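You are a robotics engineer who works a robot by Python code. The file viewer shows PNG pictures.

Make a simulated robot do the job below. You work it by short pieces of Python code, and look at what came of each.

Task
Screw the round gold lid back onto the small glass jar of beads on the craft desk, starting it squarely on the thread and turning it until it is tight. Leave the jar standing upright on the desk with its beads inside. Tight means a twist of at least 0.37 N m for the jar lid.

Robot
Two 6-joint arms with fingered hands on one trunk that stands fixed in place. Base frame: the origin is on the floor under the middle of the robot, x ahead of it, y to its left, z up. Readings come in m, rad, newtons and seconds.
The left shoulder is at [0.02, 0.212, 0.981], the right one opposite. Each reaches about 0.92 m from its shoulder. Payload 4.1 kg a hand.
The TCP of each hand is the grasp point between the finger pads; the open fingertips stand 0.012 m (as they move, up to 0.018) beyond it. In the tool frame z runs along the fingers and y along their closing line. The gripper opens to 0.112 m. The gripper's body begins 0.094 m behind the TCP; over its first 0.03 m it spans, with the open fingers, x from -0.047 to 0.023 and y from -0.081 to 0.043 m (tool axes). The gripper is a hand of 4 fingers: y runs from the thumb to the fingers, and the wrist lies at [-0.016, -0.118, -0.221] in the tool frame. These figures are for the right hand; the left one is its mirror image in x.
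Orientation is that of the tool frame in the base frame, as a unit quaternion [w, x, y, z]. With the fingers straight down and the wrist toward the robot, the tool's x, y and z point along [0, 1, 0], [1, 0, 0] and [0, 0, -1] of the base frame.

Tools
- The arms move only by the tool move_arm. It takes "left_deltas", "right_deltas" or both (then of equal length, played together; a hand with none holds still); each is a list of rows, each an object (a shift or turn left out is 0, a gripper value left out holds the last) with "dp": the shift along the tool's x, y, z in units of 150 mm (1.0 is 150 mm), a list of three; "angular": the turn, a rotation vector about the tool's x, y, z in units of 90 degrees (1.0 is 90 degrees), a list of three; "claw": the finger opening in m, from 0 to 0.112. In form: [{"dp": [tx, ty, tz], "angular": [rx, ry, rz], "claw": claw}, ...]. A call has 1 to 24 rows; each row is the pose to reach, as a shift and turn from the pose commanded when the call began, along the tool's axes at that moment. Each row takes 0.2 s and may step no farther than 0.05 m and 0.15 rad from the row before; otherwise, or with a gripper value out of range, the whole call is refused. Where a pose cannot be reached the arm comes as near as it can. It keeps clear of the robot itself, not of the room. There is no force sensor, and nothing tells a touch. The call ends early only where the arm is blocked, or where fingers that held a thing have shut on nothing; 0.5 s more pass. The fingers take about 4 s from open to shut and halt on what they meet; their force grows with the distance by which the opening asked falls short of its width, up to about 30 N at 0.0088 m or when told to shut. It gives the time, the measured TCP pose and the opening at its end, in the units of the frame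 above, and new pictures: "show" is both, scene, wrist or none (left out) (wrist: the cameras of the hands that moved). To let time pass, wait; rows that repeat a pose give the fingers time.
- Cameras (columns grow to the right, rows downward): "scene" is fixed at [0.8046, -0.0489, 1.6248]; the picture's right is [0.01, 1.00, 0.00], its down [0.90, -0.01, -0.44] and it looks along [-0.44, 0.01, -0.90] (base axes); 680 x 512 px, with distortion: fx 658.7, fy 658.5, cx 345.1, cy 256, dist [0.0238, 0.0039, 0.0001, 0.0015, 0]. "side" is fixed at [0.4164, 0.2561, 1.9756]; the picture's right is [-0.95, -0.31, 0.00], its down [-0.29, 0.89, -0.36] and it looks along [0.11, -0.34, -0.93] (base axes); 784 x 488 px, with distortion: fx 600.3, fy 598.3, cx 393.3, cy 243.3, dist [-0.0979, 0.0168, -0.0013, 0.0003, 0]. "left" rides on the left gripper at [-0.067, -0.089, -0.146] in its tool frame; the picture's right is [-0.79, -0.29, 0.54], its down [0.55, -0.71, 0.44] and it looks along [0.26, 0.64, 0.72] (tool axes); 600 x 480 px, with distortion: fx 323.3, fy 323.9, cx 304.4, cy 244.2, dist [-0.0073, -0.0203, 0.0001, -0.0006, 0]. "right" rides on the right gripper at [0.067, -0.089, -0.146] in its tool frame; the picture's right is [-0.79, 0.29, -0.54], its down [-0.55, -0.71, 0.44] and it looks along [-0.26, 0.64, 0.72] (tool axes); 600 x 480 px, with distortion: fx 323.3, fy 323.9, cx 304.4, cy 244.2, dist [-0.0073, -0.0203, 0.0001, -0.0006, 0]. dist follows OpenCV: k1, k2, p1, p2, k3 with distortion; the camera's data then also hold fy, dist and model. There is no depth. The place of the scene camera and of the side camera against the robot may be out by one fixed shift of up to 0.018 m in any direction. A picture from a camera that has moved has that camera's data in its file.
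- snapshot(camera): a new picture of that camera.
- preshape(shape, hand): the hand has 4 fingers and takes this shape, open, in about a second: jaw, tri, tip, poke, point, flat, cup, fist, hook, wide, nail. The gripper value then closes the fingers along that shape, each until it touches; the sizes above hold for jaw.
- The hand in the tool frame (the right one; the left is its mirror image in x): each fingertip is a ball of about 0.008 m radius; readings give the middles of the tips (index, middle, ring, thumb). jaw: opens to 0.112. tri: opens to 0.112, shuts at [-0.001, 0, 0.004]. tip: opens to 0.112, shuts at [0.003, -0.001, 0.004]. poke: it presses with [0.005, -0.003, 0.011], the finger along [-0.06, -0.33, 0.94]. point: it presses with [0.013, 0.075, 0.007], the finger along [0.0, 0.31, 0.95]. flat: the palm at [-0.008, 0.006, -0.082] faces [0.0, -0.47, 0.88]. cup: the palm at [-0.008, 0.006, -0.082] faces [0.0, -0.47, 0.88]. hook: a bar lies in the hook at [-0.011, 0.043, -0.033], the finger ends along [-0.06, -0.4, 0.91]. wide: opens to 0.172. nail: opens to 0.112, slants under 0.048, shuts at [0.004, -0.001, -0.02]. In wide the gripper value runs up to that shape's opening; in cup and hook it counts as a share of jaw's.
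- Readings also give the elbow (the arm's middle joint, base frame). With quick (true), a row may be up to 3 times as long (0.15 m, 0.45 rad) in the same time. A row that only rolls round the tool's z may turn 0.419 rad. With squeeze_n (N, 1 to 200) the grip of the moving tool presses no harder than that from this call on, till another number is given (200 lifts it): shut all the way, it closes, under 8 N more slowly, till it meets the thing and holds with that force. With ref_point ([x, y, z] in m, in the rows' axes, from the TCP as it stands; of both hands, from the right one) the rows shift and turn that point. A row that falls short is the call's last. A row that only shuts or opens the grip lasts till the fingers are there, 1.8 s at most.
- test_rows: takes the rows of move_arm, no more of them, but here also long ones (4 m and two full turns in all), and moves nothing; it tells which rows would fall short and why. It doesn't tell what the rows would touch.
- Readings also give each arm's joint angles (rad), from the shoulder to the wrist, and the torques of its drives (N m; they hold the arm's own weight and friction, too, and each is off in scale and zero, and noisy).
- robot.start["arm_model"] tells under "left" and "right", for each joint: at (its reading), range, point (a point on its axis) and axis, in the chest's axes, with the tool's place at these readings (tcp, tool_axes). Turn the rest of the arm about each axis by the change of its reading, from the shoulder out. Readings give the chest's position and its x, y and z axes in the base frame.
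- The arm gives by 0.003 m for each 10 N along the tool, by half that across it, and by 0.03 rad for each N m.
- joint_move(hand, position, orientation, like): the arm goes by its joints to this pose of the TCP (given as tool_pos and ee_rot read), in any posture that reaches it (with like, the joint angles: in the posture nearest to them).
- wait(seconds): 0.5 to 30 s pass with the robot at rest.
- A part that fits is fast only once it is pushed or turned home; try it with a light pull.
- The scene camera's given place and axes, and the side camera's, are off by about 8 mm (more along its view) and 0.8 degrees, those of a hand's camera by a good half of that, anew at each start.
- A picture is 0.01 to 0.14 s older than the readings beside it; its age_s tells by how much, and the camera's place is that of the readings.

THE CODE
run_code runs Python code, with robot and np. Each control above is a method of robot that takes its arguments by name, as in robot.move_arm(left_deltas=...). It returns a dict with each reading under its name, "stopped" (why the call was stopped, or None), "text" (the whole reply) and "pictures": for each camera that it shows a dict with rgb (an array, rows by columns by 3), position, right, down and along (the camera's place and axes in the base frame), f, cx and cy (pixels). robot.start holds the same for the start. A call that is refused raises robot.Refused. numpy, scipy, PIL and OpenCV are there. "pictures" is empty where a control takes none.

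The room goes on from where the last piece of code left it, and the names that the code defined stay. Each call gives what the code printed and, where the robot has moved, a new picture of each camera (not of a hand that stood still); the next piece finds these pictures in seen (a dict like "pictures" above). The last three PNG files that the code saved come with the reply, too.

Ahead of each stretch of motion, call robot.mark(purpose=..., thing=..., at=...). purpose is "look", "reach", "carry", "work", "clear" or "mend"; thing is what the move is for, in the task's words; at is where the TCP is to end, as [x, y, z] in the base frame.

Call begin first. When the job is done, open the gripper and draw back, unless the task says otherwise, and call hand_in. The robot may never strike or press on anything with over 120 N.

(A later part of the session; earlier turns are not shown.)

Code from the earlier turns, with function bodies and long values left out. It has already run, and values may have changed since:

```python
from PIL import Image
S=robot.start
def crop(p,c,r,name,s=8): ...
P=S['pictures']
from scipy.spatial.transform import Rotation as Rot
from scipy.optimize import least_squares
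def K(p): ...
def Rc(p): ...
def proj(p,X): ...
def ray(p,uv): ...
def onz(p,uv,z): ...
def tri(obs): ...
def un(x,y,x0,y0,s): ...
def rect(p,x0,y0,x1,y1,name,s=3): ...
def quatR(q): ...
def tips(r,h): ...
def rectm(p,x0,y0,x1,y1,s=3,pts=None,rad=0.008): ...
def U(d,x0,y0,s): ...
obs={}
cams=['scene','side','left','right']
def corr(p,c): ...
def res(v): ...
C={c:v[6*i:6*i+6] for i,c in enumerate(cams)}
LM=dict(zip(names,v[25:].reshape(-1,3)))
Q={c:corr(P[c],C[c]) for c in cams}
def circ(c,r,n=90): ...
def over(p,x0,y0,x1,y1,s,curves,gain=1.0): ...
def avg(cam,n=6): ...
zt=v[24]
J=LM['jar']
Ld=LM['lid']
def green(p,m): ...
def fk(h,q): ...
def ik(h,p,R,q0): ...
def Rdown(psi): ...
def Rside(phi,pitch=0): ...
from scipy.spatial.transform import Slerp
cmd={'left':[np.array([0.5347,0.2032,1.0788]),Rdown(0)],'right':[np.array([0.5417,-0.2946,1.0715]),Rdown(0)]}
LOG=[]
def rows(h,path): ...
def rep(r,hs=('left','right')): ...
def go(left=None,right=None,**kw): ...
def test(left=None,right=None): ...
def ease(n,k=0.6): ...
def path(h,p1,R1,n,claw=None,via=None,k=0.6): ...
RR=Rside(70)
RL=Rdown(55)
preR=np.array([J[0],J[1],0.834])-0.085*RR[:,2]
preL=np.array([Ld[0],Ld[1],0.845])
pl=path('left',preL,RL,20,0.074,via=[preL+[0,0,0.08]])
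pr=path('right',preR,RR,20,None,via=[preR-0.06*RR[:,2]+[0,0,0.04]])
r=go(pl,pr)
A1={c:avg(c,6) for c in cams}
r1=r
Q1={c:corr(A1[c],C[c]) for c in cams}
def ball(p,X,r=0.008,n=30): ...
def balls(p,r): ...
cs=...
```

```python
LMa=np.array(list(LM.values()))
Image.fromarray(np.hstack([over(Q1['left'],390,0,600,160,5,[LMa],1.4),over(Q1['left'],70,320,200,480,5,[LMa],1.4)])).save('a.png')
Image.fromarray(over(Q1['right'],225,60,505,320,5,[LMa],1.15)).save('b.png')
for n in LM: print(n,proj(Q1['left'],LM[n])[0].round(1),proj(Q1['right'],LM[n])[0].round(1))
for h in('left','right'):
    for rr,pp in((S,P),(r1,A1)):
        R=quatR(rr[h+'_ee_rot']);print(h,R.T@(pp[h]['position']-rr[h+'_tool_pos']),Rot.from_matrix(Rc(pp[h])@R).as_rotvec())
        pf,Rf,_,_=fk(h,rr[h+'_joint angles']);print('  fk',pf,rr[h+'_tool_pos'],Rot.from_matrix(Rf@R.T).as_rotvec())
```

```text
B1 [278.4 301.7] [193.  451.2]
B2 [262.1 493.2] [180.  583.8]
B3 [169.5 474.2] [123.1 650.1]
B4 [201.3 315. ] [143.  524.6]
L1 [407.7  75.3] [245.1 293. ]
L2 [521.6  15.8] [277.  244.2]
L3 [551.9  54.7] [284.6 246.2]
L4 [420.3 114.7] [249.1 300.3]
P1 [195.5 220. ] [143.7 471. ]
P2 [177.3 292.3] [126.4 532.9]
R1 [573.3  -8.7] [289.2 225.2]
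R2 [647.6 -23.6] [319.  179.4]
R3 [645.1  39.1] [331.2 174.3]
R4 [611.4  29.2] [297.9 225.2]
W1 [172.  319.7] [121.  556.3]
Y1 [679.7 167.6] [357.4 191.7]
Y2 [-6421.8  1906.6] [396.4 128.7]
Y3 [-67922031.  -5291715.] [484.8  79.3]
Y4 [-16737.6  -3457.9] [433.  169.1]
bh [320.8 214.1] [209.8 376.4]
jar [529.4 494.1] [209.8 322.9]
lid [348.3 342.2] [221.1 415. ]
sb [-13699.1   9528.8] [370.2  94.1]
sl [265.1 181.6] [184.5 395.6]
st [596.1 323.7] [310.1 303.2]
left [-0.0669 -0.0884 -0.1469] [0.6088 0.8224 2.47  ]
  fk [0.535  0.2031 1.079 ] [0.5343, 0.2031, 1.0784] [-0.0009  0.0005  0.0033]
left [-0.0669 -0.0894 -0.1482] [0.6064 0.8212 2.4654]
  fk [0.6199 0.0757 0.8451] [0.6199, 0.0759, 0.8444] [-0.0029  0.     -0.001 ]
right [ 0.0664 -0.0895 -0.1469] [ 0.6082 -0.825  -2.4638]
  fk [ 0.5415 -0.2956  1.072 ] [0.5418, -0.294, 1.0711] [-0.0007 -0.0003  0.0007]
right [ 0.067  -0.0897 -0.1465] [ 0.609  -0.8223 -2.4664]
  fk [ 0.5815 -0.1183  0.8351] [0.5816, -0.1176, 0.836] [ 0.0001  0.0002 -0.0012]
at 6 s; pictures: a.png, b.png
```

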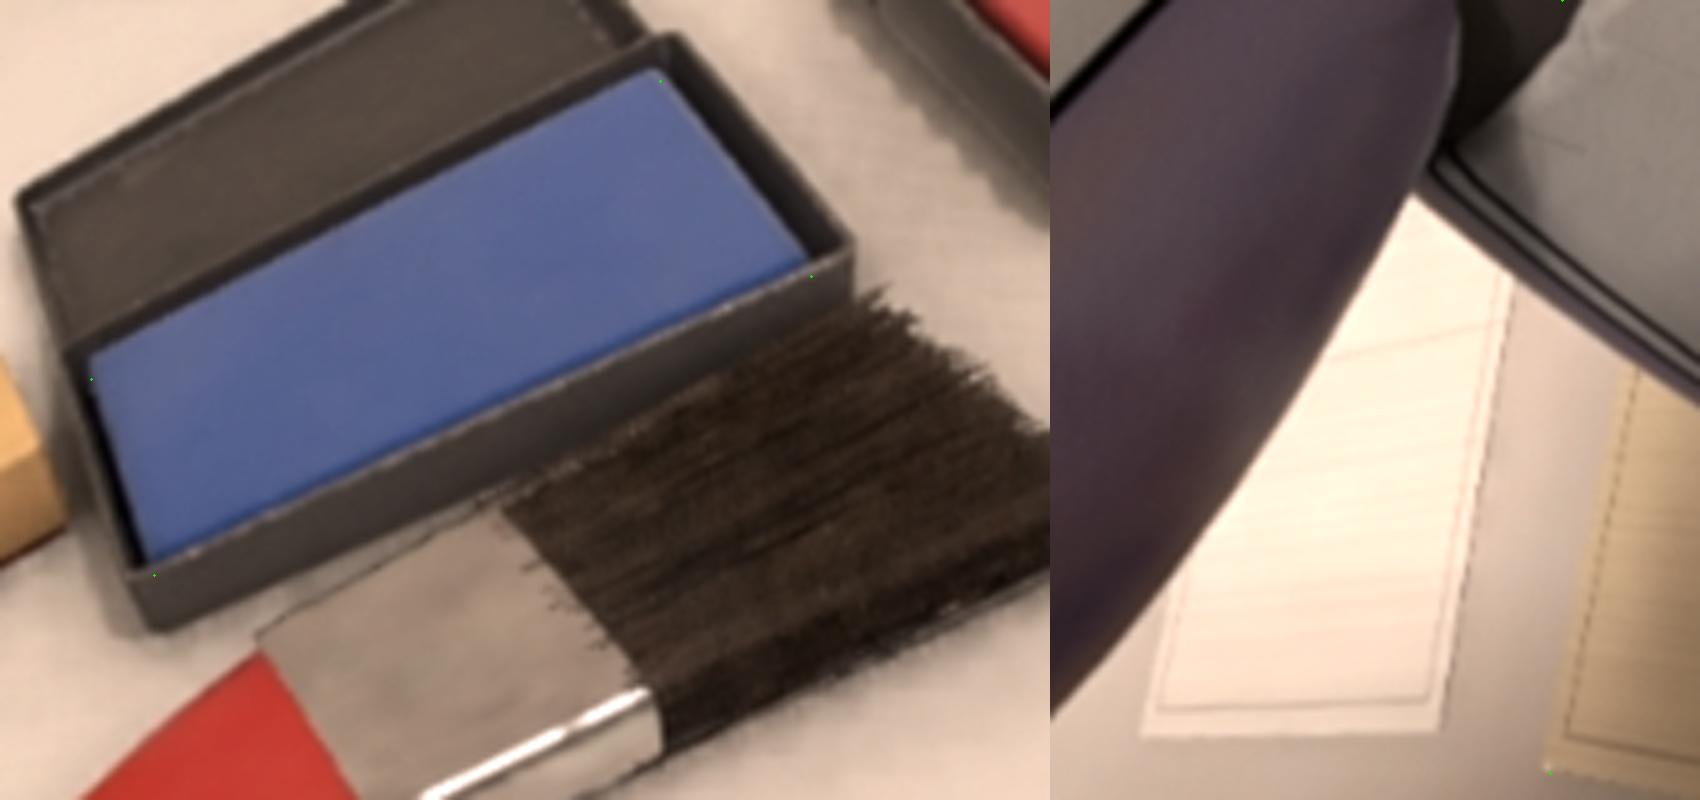

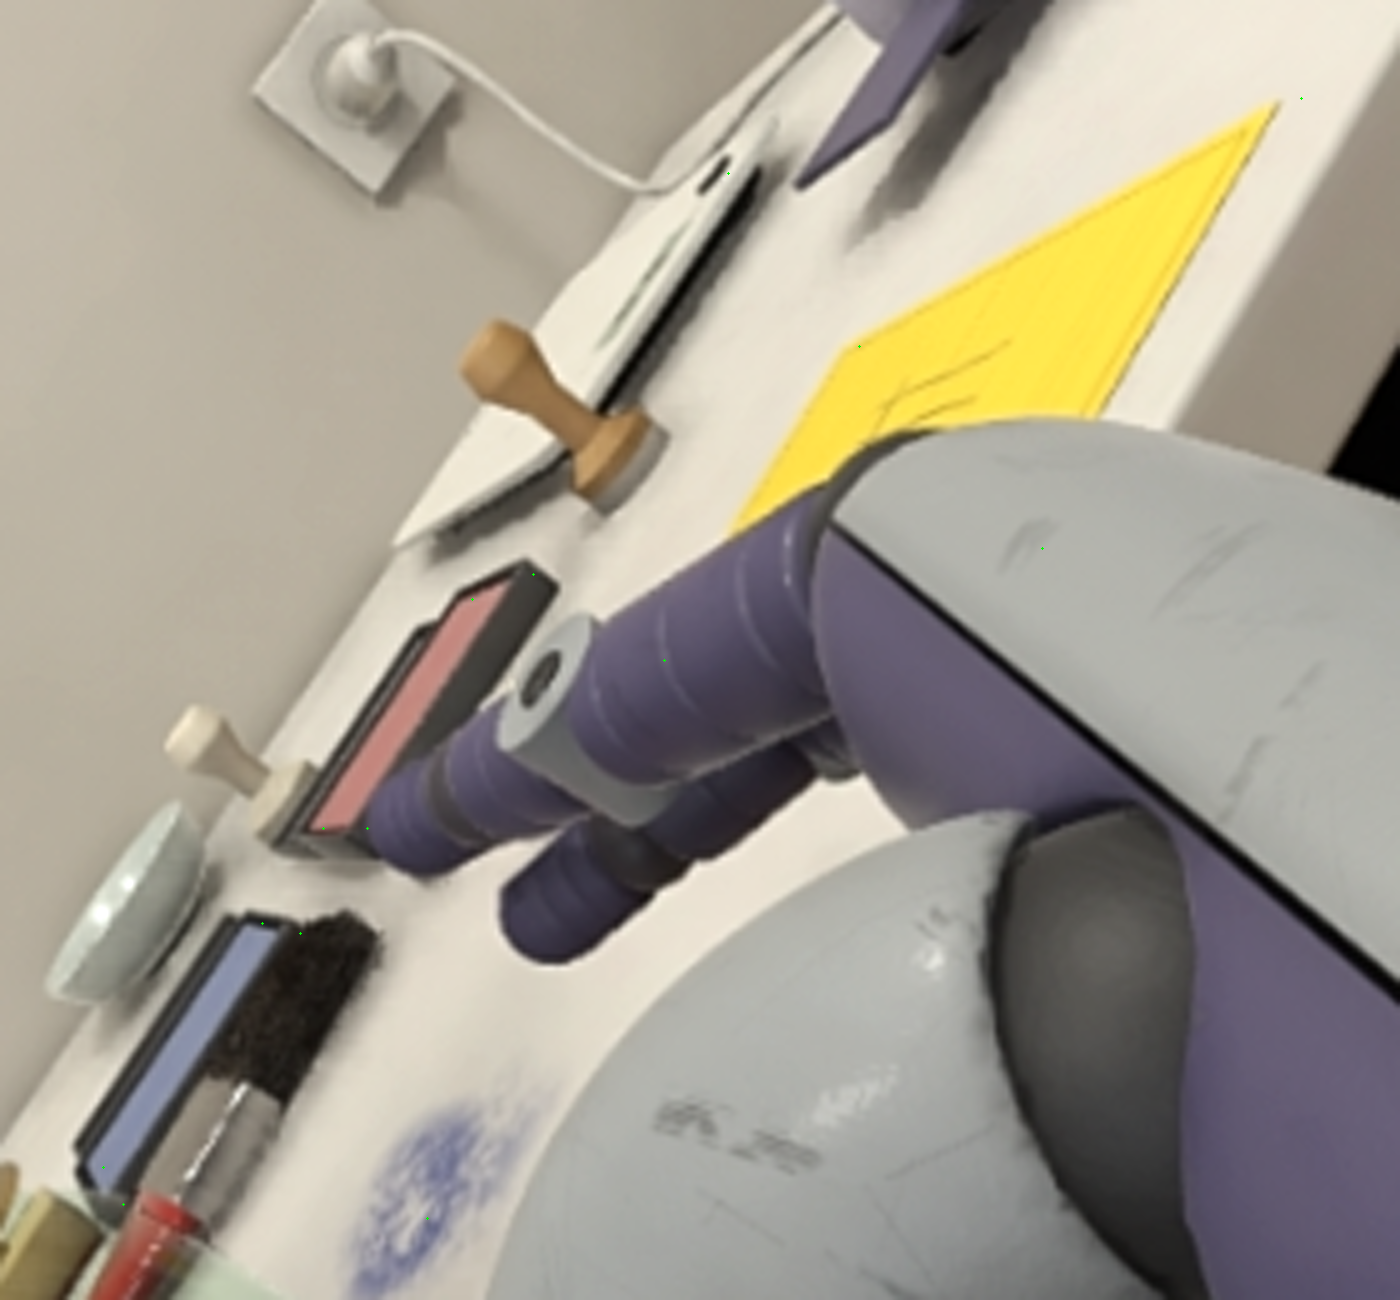

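```python
M0={'left':(np.array([-0.067,-0.089,-0.1465]),Rot.from_rotvec([0.608,0.8228,2.466]).as_matrix()),'right':(np.array([0.067,-0.089,-0.1465]),Rot.from_rotvec([0.608,-0.8228,-2.466]).as_matrix())}
def best(r,h,c=None):
    pf,Rf,_,_=fk(h,r[h+'_joint angles']);p=0.65*pf+0.35*np.array(r[h+'_tool_pos'])
    return p,Rot.from_matrix([Rf,quatR(r[h+'_ee_rot'])]).mean([0.8,0.2]).as_matrix()
def handcam(h,p,R,c,img=None):
    q=dict(P[h]);q['position']=p+R@M0[h][0];q['right'],q['down'],q['along']=M0[h][1]@R.T
    if img is not None:q['rgb']=img
    return corr(q,c)
states=[S,r1]
OB={(c,0):dict(obs[c]) for c in cams}
for c in('scene','side','left'):
    OB[(c,0)].pop('lid',None);OB[(c,0)].pop('jar',None)
OB[('scene',0)].update(U(dict(W2=(636,418),W3=(788,292)),320,130,3))
OB[('left',1)]={**U(dict(B1=(158,435),bh=(328,90),st=(1424,526)),240,190,4),**U(dict(L1=(89,362),L2=(657,67)),390,0,5),**U(dict(W2=(390,732),W3=(91,737),B3=(494,768)),70,320,5)}
OB[('right',1)]={**U(dict(B1=(309,1083),st=(1003,208)),140,270,6),**U(dict(Y2=(846,350),Y3=(1281,99),sb=(714,175),L2=(246,923),L1=(86,1166),R2=(457,602),R1=(308,828)),225,60,5)}
TO=[('scene',0,'left',3,un(890,124,320,130,3)),('scene',0,'left',0,un(936,513,320,130,3)),('scene',0,'left',1,un(1018,512,320,130,3)),
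('scene',0,'right',3,un(400,157,0,160,5)),('scene',0,'right',0,un(348,800,0,160,5)),('scene',0,'right',1,un(213,805,0,160,5)),
('side',0,'right',3,un(447,478,370,40,5)),('side',0,'right',0,un(90,408,370,40,5)),
('left',0,'left',0,un(293,170,200,180,3)),('left',0,'left',1,un(217,221,200,180,3)),('left',0,'left',2,un(132,263,200,180,3)),('left',0,'left',3,un(458,808,200,180,3)),
('right',0,'right',0,un(329,132,200,180,3)),('right',0,'right',1,un(407,186,200,180,3)),('right',0,'right',3,un(153,768,200,180,3)),
('left',1,'left',0,un(257,274,240,190,4)),('left',1,'left',1,un(157,338,240,190,4)),('right',1,'left',0,un(215,644,140,270,6)),('right',1,'left',3,un(236,800,140,270,6)),
('scene',1,'right',3,un(515,119,180,290,4)),('scene',1,'right',0,un(362,508,180,290,4)),('scene',1,'right',2,un(330,226,180,290,4)),('scene',1,'left',0,un(1225,546,180,290,4))]
def UL(l,*a):return np.array([un(x,y,*a) for x,y in l])
CO=[('right',1,'ring',UL([(500,160),(450,225),(400,295),(350,375),(310,450),(524,145),(294,508),(510,205),(470,280),(420,365),(370,440),(335,485)],140,270,6)),
('left',1,'ring',UL([(1090,859),(1000,872),(910,925),(855,1002),(829,1100),(1200,872),(1300,916),(1400,986)],240,190,4)),
('scene',0,'ring',UL([(285,92),(93,285),(474,280),(285,468),(150,148),(420,150),(150,418),(420,415)],325,355,9)),
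('right',0,'ring',UL([(10,181),(130,210),(225,280),(262,370),(230,465),(130,522),(10,543)],0,140,9)),
('left',0,'ring',UL([(1050,110),(900,158),(812,270),(880,372),(1030,419),(1140,405),(1140,122)],455,165,8)),
('right',1,'neck',UL([(405,93),(187,430),(300,232),(250,312)],140,270,6)),
('right',1,'lidtop',UL([(520,716),(480,758),(440,822),(405,890),(380,960)],140,270,6)),
('right',1,'lidbot',UL([(622,800),(605,865),(580,925),(530,1025),(500,1058)],140,270,6)),
('left',1,'lidtop',UL([(440,453),(380,470),(335,515),(305,590),(315,680),(490,463)],240,190,4)),
('left',1,'lidbot',UL([(598,600),(585,680),(540,740),(480,765)],240,190,4)),
('scene',0,'lidtop',UL([(1125,283),(1000,335),(1260,340),(1328,470)],325,355,9)),
('scene',0,'lidbot',UL([(940,490),(1130,681),(1000,625)],325,355,9))]
def cdist(p,c,r,uv):
    u=proj(p,circ(c,r,241));a=u[:-1];d=u[1:]-a
    t=np.clip(((uv[:,None]-a)*d).sum(2)/(d*d).sum(1),0,1);e=uv[:,None]-(a+t[...,None]*d);D=np.linalg.norm(e,axis=2);i=D.argmin(1);k=np.arange(len(uv))
    return D[k,i]*np.sign(d[i,0]*e[k,i,1]-d[i,1]*e[k,i,0])
LM['W2']=onz(Q['scene'],OB[('scene',0)]['W2'],zt)[0];LM['W3']=onz(Q['scene'],OB[('scene',0)]['W3'],zt)[0]
names=sorted({k for o_ in OB.values() for k in o_});flat=[n for n in names if n[0] in 'YBPW' or n=='st']
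PB=[{h:best(r,h) for h in('left','right')} for r in states]
def unpack(v):
    C={c:v[6*i:6*i+6] for i,c in enumerate(cams)};g=v[24:35];E=v[35:35+12*len(states)].reshape(-1,2,6);X=dict(zip(names,v[35+12*len(states):].reshape(-1,3)))
    PS=[{h:(PB[s][h][0]+E[s,j,:3],Rot.from_rotvec(E[s,j,3:]).as_matrix()@PB[s][h][1]) for j,h in enumerate(('left','right'))} for s in range(len(states))]
    QQ={}
    for s in range(len(states)):
        for c in cams:QQ[(c,s)]=handcam(c,*PS[s][c],C[c]) if c in M0 else corr(P[c],C[c])
    return C,g,E,X,PS,QQ
def res2(v):
    C,g,E,X,PS,QQ=unpack(v);r=[]
    for c in cams:
        h=c in M0;r+=[C[c][:3]/(0.008 if h else 0.014),C[c][3:]/(0.005 if h else 0.016)]
    r+=[(E[...,:3]/0.0004).ravel(),(E[...,3:]/0.0012).ravel()]
    for k,o_ in OB.items():
        ns=list(o_);r.append(((proj(QQ[k],np.array([X[n] for n in ns]))-np.array([o_[n] for n in ns]))/0.4).ravel())
    for c,s,h,i,uv in TO:
        T=PS[s][h][0]+PS[s][h][1]@np.array(states[s][h+'_fingertips'][i]);p=QQ[(c,s)];d=(T-p['position'])@p['along']
        r.append((proj(p,T)[0]-uv)/np.hypot(0.0009*p['f']/d,0.6))
    cc={'ring':([g[1],g[2],g[3]],g[4]),'neck':([g[1],g[2],g[5]],g[6]),'lidtop':([g[7],g[8],g[9]-0.0005],g[10]-0.0005),'lidbot':([g[7],g[8],g[0]],g[10])}
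    for c,s,n,uv in CO:r.append(cdist(QQ[(c,s)],*cc[n],uv)/0.6)
    r.append(np.array([(X[n][2]-g[0]-0.0002)/0.0003 for n in flat]))
    for gg in 'RL':
        z=np.array([X[gg+str(i)][2] for i in (1,2,3,4)]);r.append((z-z.mean())/0.0004)
    return np.concatenate(r)
v0=np.r_[np.concatenate([C[c] for c in cams]),[0.781,J[0],J[1],0.863,0.0243,0.877,0.023,Ld[0],Ld[1],0.794,0.026],np.zeros(24),np.array([LM[n] for n in names]).ravel()]
o=least_squares(res2,v0,loss='soft_l1',x_scale=0.01,max_nfev=40);v2=o.x;sd=np.sqrt(np.diag(np.linalg.inv(o.jac.T@o.jac)))
C,g,E,LM,PS,QQ=unpack(v2);print(o.cost,len(o.fun));print(C);print(g);print(sd[24:35]);print(E)
zt=g[0];J=np.array([g[1],g[2],g[3]]);Ld=np.array([g[7],g[8],g[9]])
Q1={c:dict(QQ[(c,1)],rgb=A1[c]['rgb']) for c in cams}
cs=[circ(J,g[4]),circ([J[0],J[1],g[5]],g[6]),np.vstack([circ([J[0],J[1],zt+z],0.03) for z in(0.045,0.065)]),circ(Ld-[0,0,0.0005],g[10]-0.0005),circ([Ld[0],Ld[1],zt],g[10])]
Image.fromarray(over(Q1['right'],140,270,340,480,6,cs+[balls(Q1['right'],r1)],1.15)).save('a.png')
Image.fromarray(over(Q1['left'],240,190,600,480,4,cs+[balls(Q1['left'],r1)],1.4)).save('b.png')
pR,RRr=PS[1]['right']
for nm,uv,x in(('ringPIP',(288,380),-0.024),('ringPIPout',(316,385),-0.024),('ringDIP',(315,283),-0.027),('ringDIPout',(335,300),-0.027),('idxPIP',(236,401),0.022),('midPIP',(195,491),-0.002),('thumbIP',(436,103),0.01)):
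    X=onz(Q1['scene'],un(*uv,180,290,4),pR[2]+x)[0];print(nm,RRr.T@(X-pR))
print(PS[1]['left'][0]-cmd['left'][0],PS[1]['right'][0]-cmd['right'][0])
```

```text
66.77916826499265 355
{'scene': array([ 0.0074,  0.0085, -0.0059,  0.0031,  0.0122,  0.0294]), 'side': array([-0.0018, -0.0042, -0.0025, -0.0051,  0.0057,  0.0054]), 'left': array([-0.0048,  0.0049,  0.0031, -0.0005, -0.0057, -0.0032]), 'right': array([-0.0001, -0.0007, -0.0031,  0.0033,  0.0019,  0.0011])}
[ 0.78    0.6117 -0.0384  0.8616  0.0239  0.8765  0.0239  0.6213  0.077   0.7945  0.0255]
[0.0006 0.0004 0.0004 0.0005 0.0001 0.0007 0.0028 0.0005 0.0005 0.0007 0.0002]
[[[ 0.0002  0.      0.      0.0004  0.0001  0.0003]
  [-0.0001  0.0001  0.      0.0009 -0.0003 -0.0002]]

 [[-0.0003 -0.0001  0.0001  0.0001 -0.0006  0.0001]
  [ 0.0001 -0.     -0.0001 -0.0007  0.0003  0.0001]]]
ringPIP [-0.0242  0.0282 -0.0381]
ringPIPout [-0.0241  0.0269 -0.0295]
ringDIP [-0.0271 -0.003  -0.0426]
ringDIPout [-0.0271 -0.     -0.0347]
idxPIP [ 0.0218  0.0477 -0.0391]
midPIP [-0.0022  0.0712 -0.0458]
thumbIP [ 0.01   -0.058  -0.0208]
[-0.0005 -0.0007 -0.0001] [-0.0006 -0.0001  0.0013]
at 6 s; pictures: a.png, b.png
```

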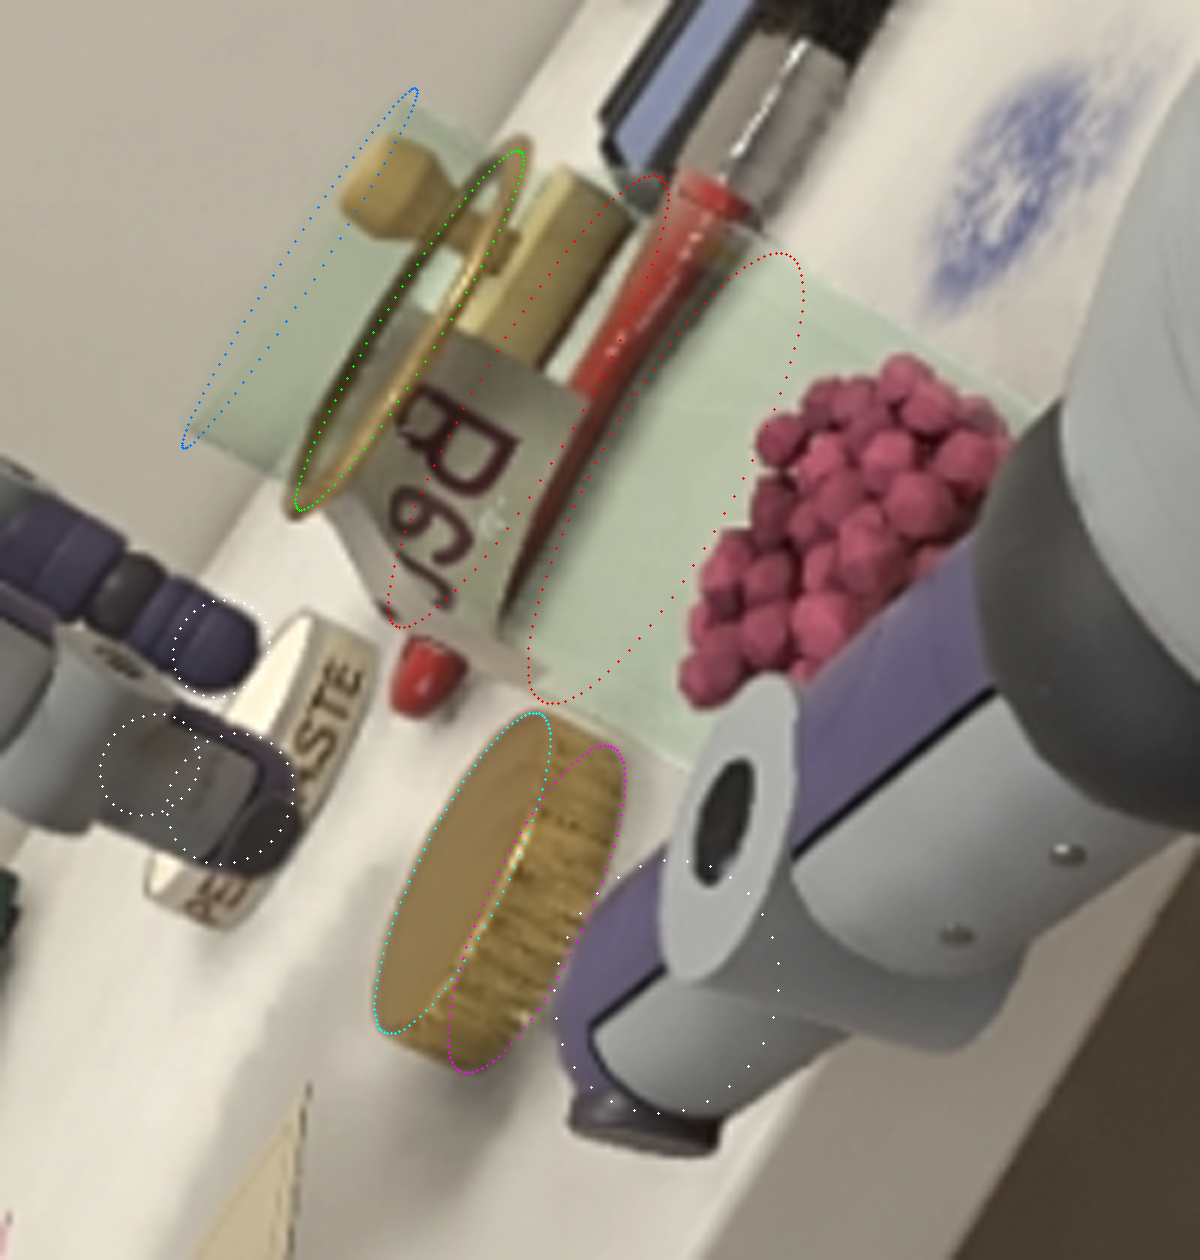

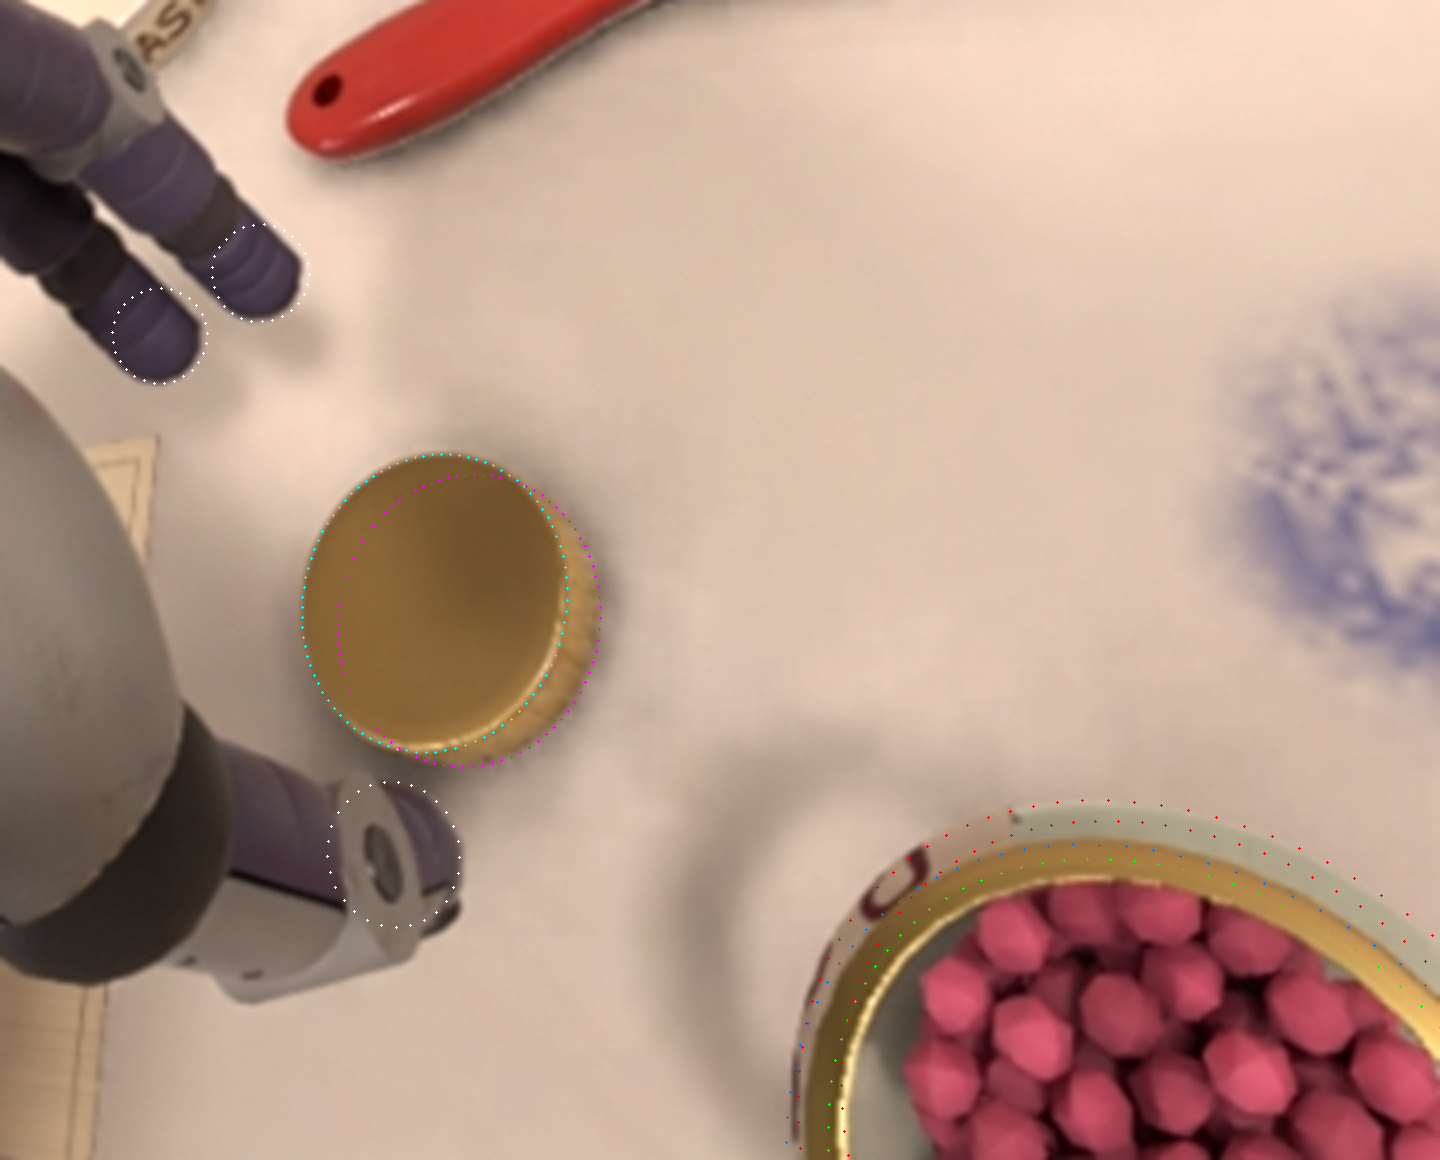

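```python
gR=np.array([J[0]+0.0005,J[1],0.827])-0.002*RR[:,2]; gL=np.array([Ld[0],Ld[1],0.7942])
robot.mark(purpose='reach',thing='jar of beads and gold lid',at=[float(x) for x in gR])
r=go(path('left',gL,RL,8,0.066),path('right',gR,RR,8,0.08))
r2=r;A2={c:avg(c,4) for c in cams}
def views(r,A):return {c:(handcam(c,*best(r,c),C[c],A[c]['rgb']) if c in M0 else dict(corr(P[c],C[c]),rgb=A[c]['rgb'])) for c in A}
Q2=views(r2,A2)
Image.fromarray(over(Q2['right'],60,200,400,480,4,cs+[balls(Q2['right'],r2)],1.15)).save('a.png')
Image.fromarray(over(Q2['left'],240,190,600,480,4,cs+[balls(Q2['left'],r2)],1.4)).save('b.png')
Image.fromarray(over(Q2['scene'],230,300,530,460,5,cs+[balls(Q2['scene'],r2)])).save('c.png')
```

```text
t 8.2 stopped None
left pos [0.6209, 0.0759, 0.7935] err mm [-0.4 -1.1 -0.7] rot err [-0.0032  0.0031  0.0015] w 0.0662
   tips [[-0.01, 0.0411, 0.0049], [0.0107, 0.041, 0.0041], [0.0268, -0.0207, -0.045], [0.0002, -0.0408, 0.0037]]
   q [-0.44, 1.056, 0.0, 1.56, -1.222, 1.044, 2.279] tau [-10.14, -30.26, 0.63, -4.05, -0.9, 0.37, -0.09]
right pos [0.6127, -0.0399, 0.8268] err mm [ 1.2  0.4 -0.2] rot err [-0.0023 -0.0016  0.0013] w 0.0802
   tips [[0.0104, 0.0474, 0.005], [-0.011, 0.0485, 0.0042], [-0.0258, -0.0215, -0.0447], [0.0002, -0.0493, 0.0034]]
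   q [0.237, 1.157, 0.0, 1.763, 2.311, 1.229, -1.707] tau [-7.16, -20.05, -0.27, -1.87, 0.25, 1.55, -0.23]
at 8 s; pictures: scene, right, left, side, a.png, b.png, c.png
```

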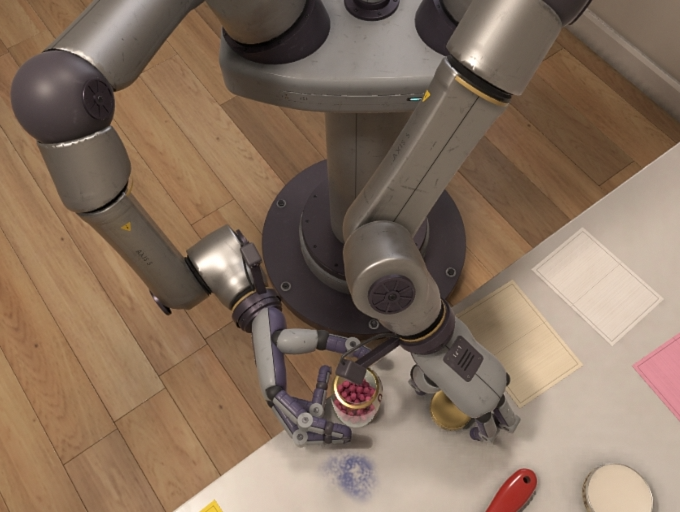

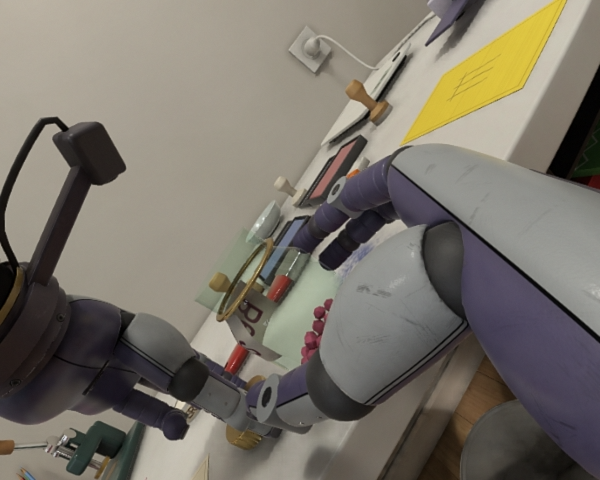

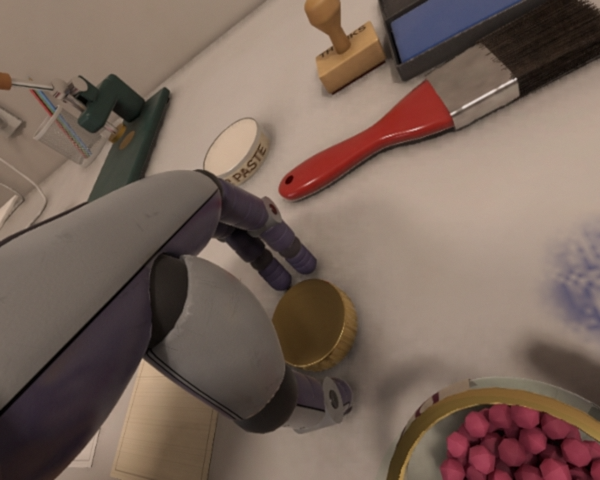

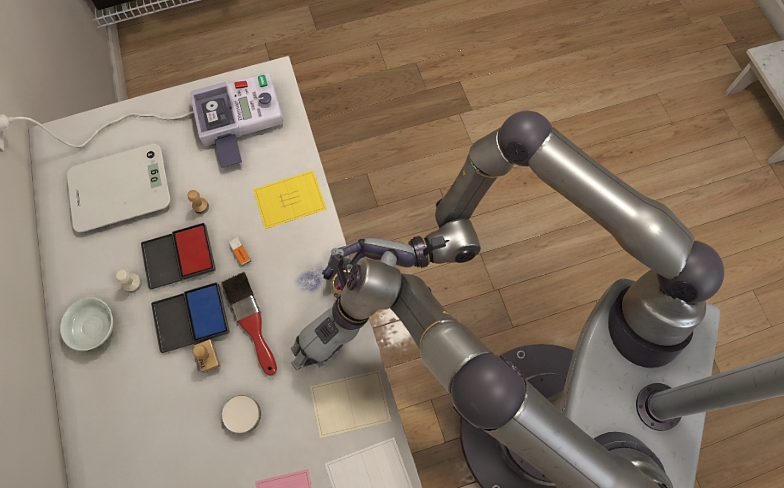

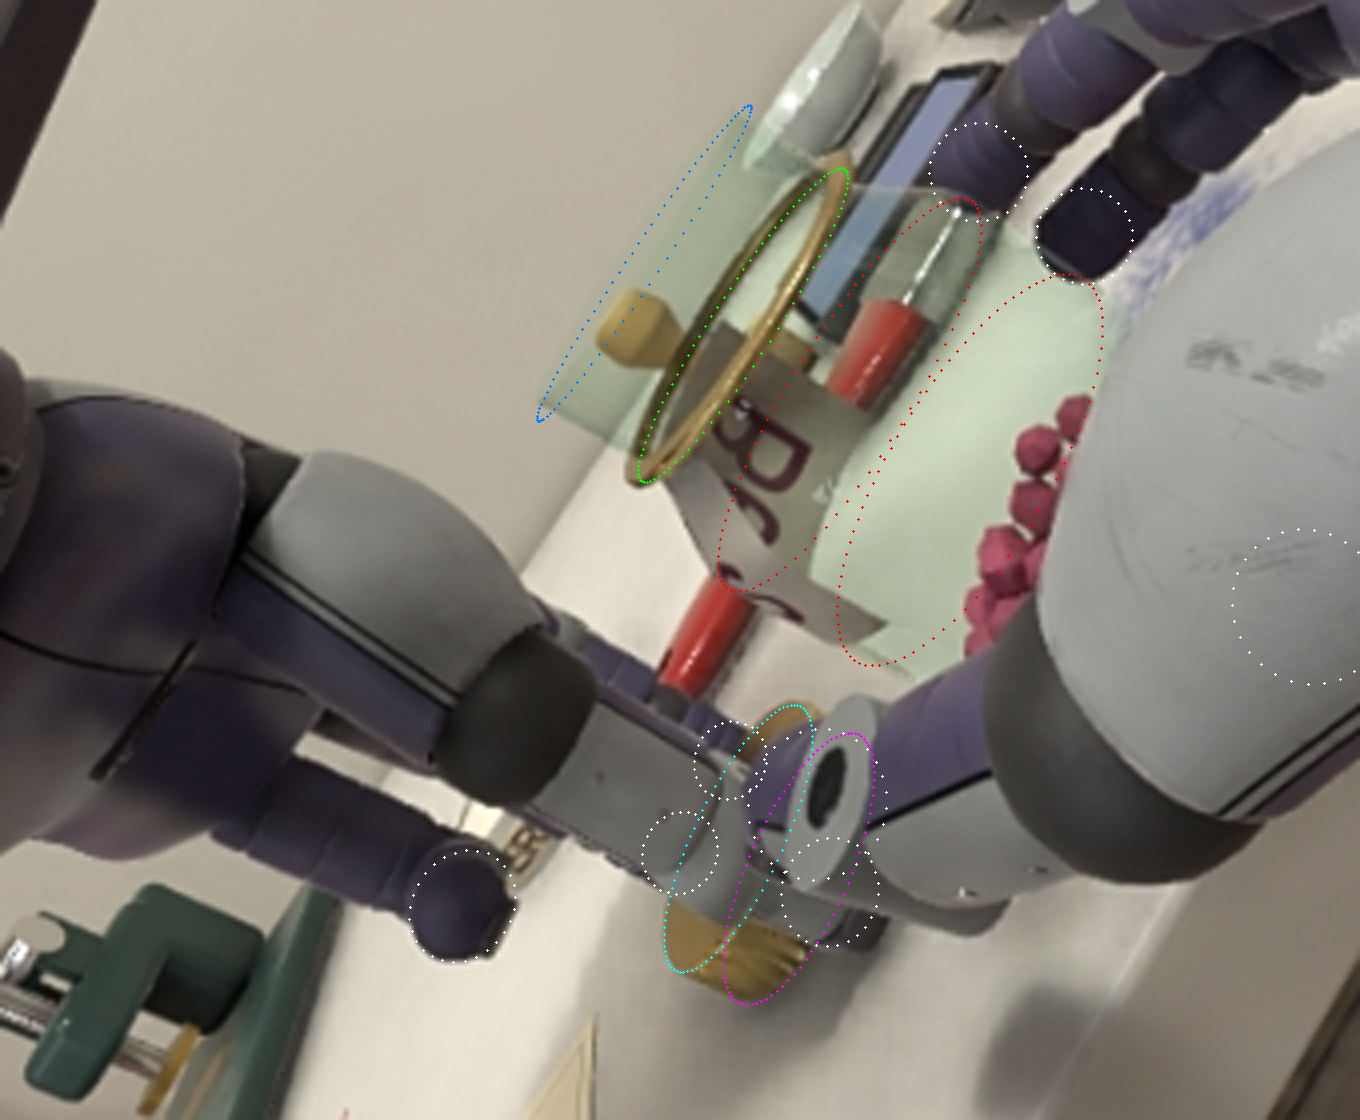

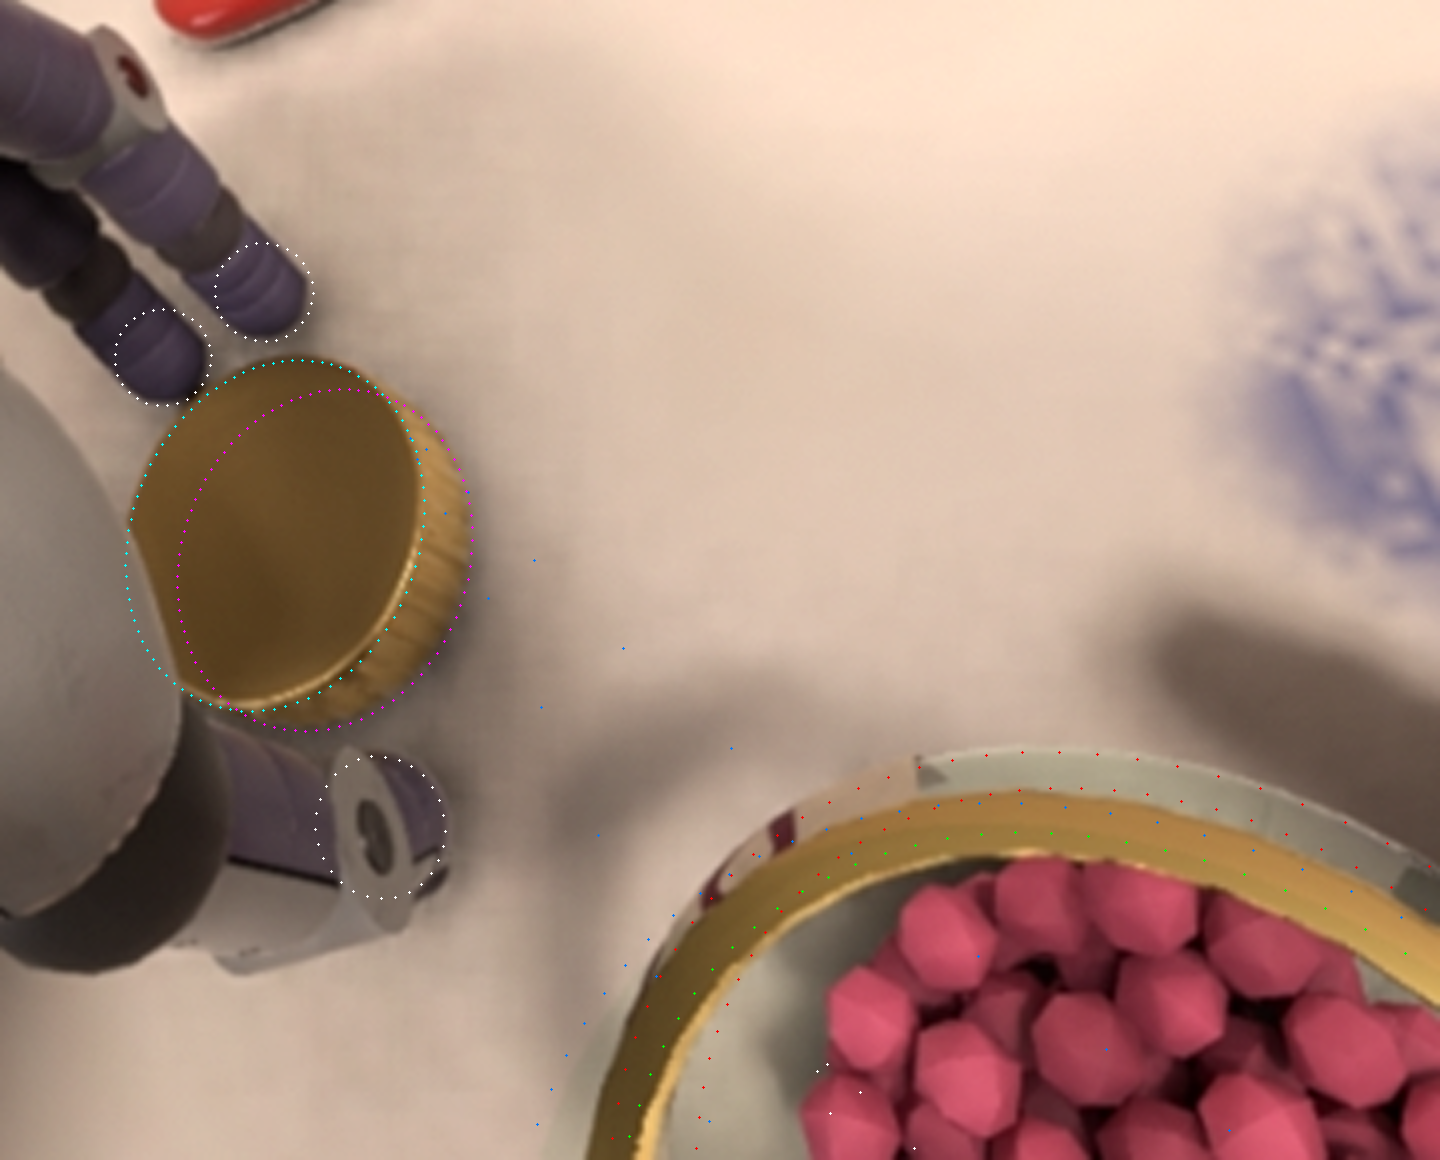

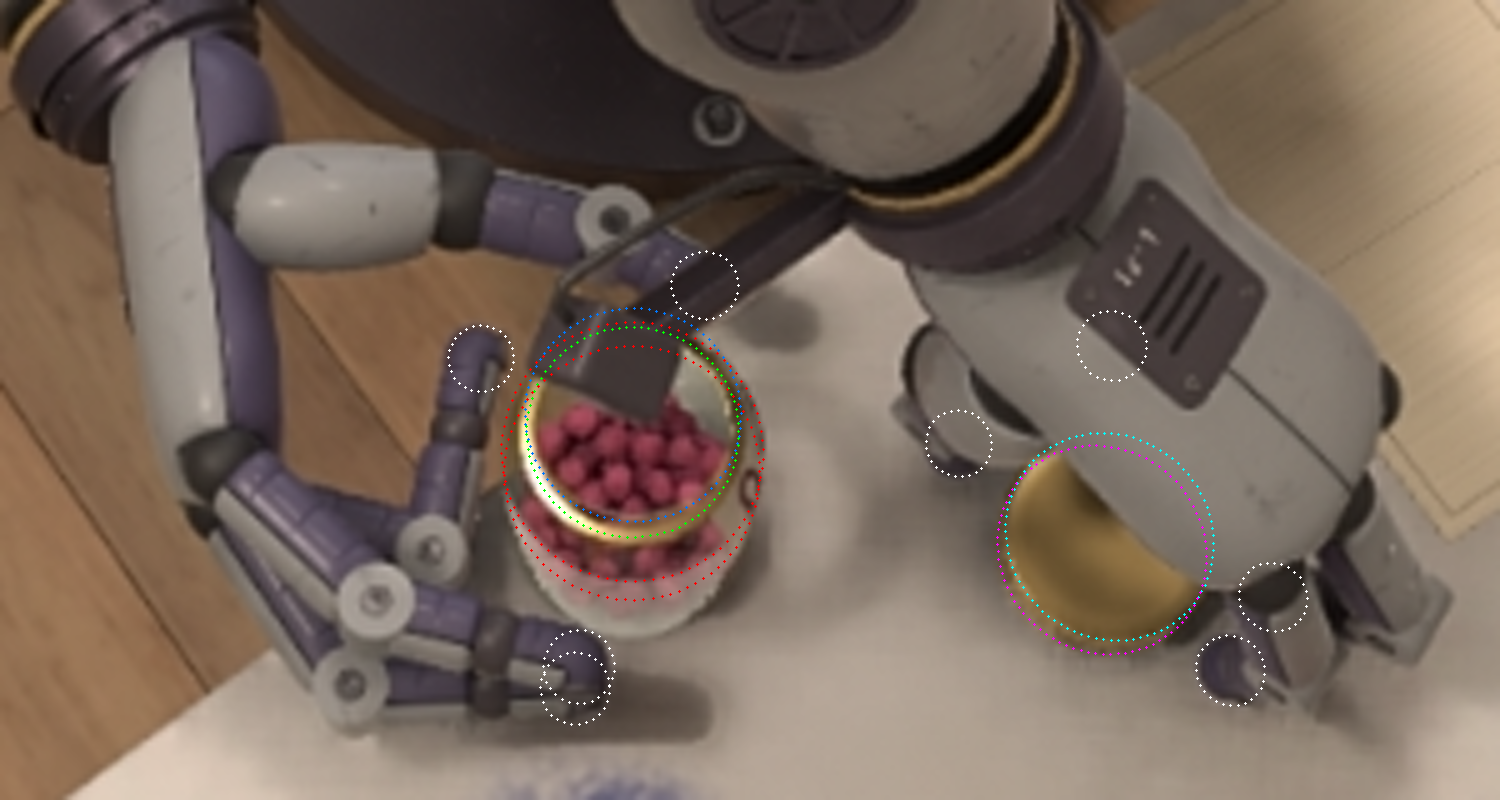

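```python
r=go([(gL,RL,0.044)],[(gR,RR,0.0)])
r3=r;A3={c:avg(c,4) for c in cams};Q3=views(r3,A3)
Image.fromarray(over(Q3['right'],160,200,400,460,5,cs+[balls(Q3['right'],r3)],1.15)).save('a.png')
Image.fromarray(over(Q3['left'],240,190,600,480,4,cs+[balls(Q3['left'],r3)],1.4)).save('b.png')
Image.fromarray(over(Q3['scene'],230,300,530,460,5,cs+[balls(Q3['scene'],r3)])).save('c.png')
```

```text
t 10.1 stopped None
left pos [0.6209, 0.0758, 0.7938] err mm [-0.4 -1.2 -0.4] rot err [-0.0032  0.0031  0.0015] w 0.0438
   tips [[-0.0088, 0.03, 0.0048], [0.011, 0.0294, 0.0049], [0.0267, -0.0232, -0.0593], [-0.0001, -0.031, 0.0034]]
   q [-0.44, 1.056, 0.0, 1.56, -1.222, 1.044, 2.279] tau [-10.08, -30.0, 0.43, -4.3, -0.91, 0.39, -0.12]
right pos [0.6115, -0.0408, 0.8284] err mm [-0.  -0.5  1.4] rot err [-0.0035 -0.0024  0.0002] w 0.0478
   tips [[0.0088, 0.0323, 0.0041], [-0.011, 0.0329, 0.004], [-0.0269, -0.0247, -0.0543], [0.0013, -0.035, 0.0024]]
   q [0.237, 1.157, 0.0, 1.765, 2.311, 1.23, -1.707] tau [-7.19, -19.57, -0.37, -1.87, 0.09, 1.49, -0.2]
at 10 s; pictures: scene, right, left, side, a.png, b.png, c.png
```

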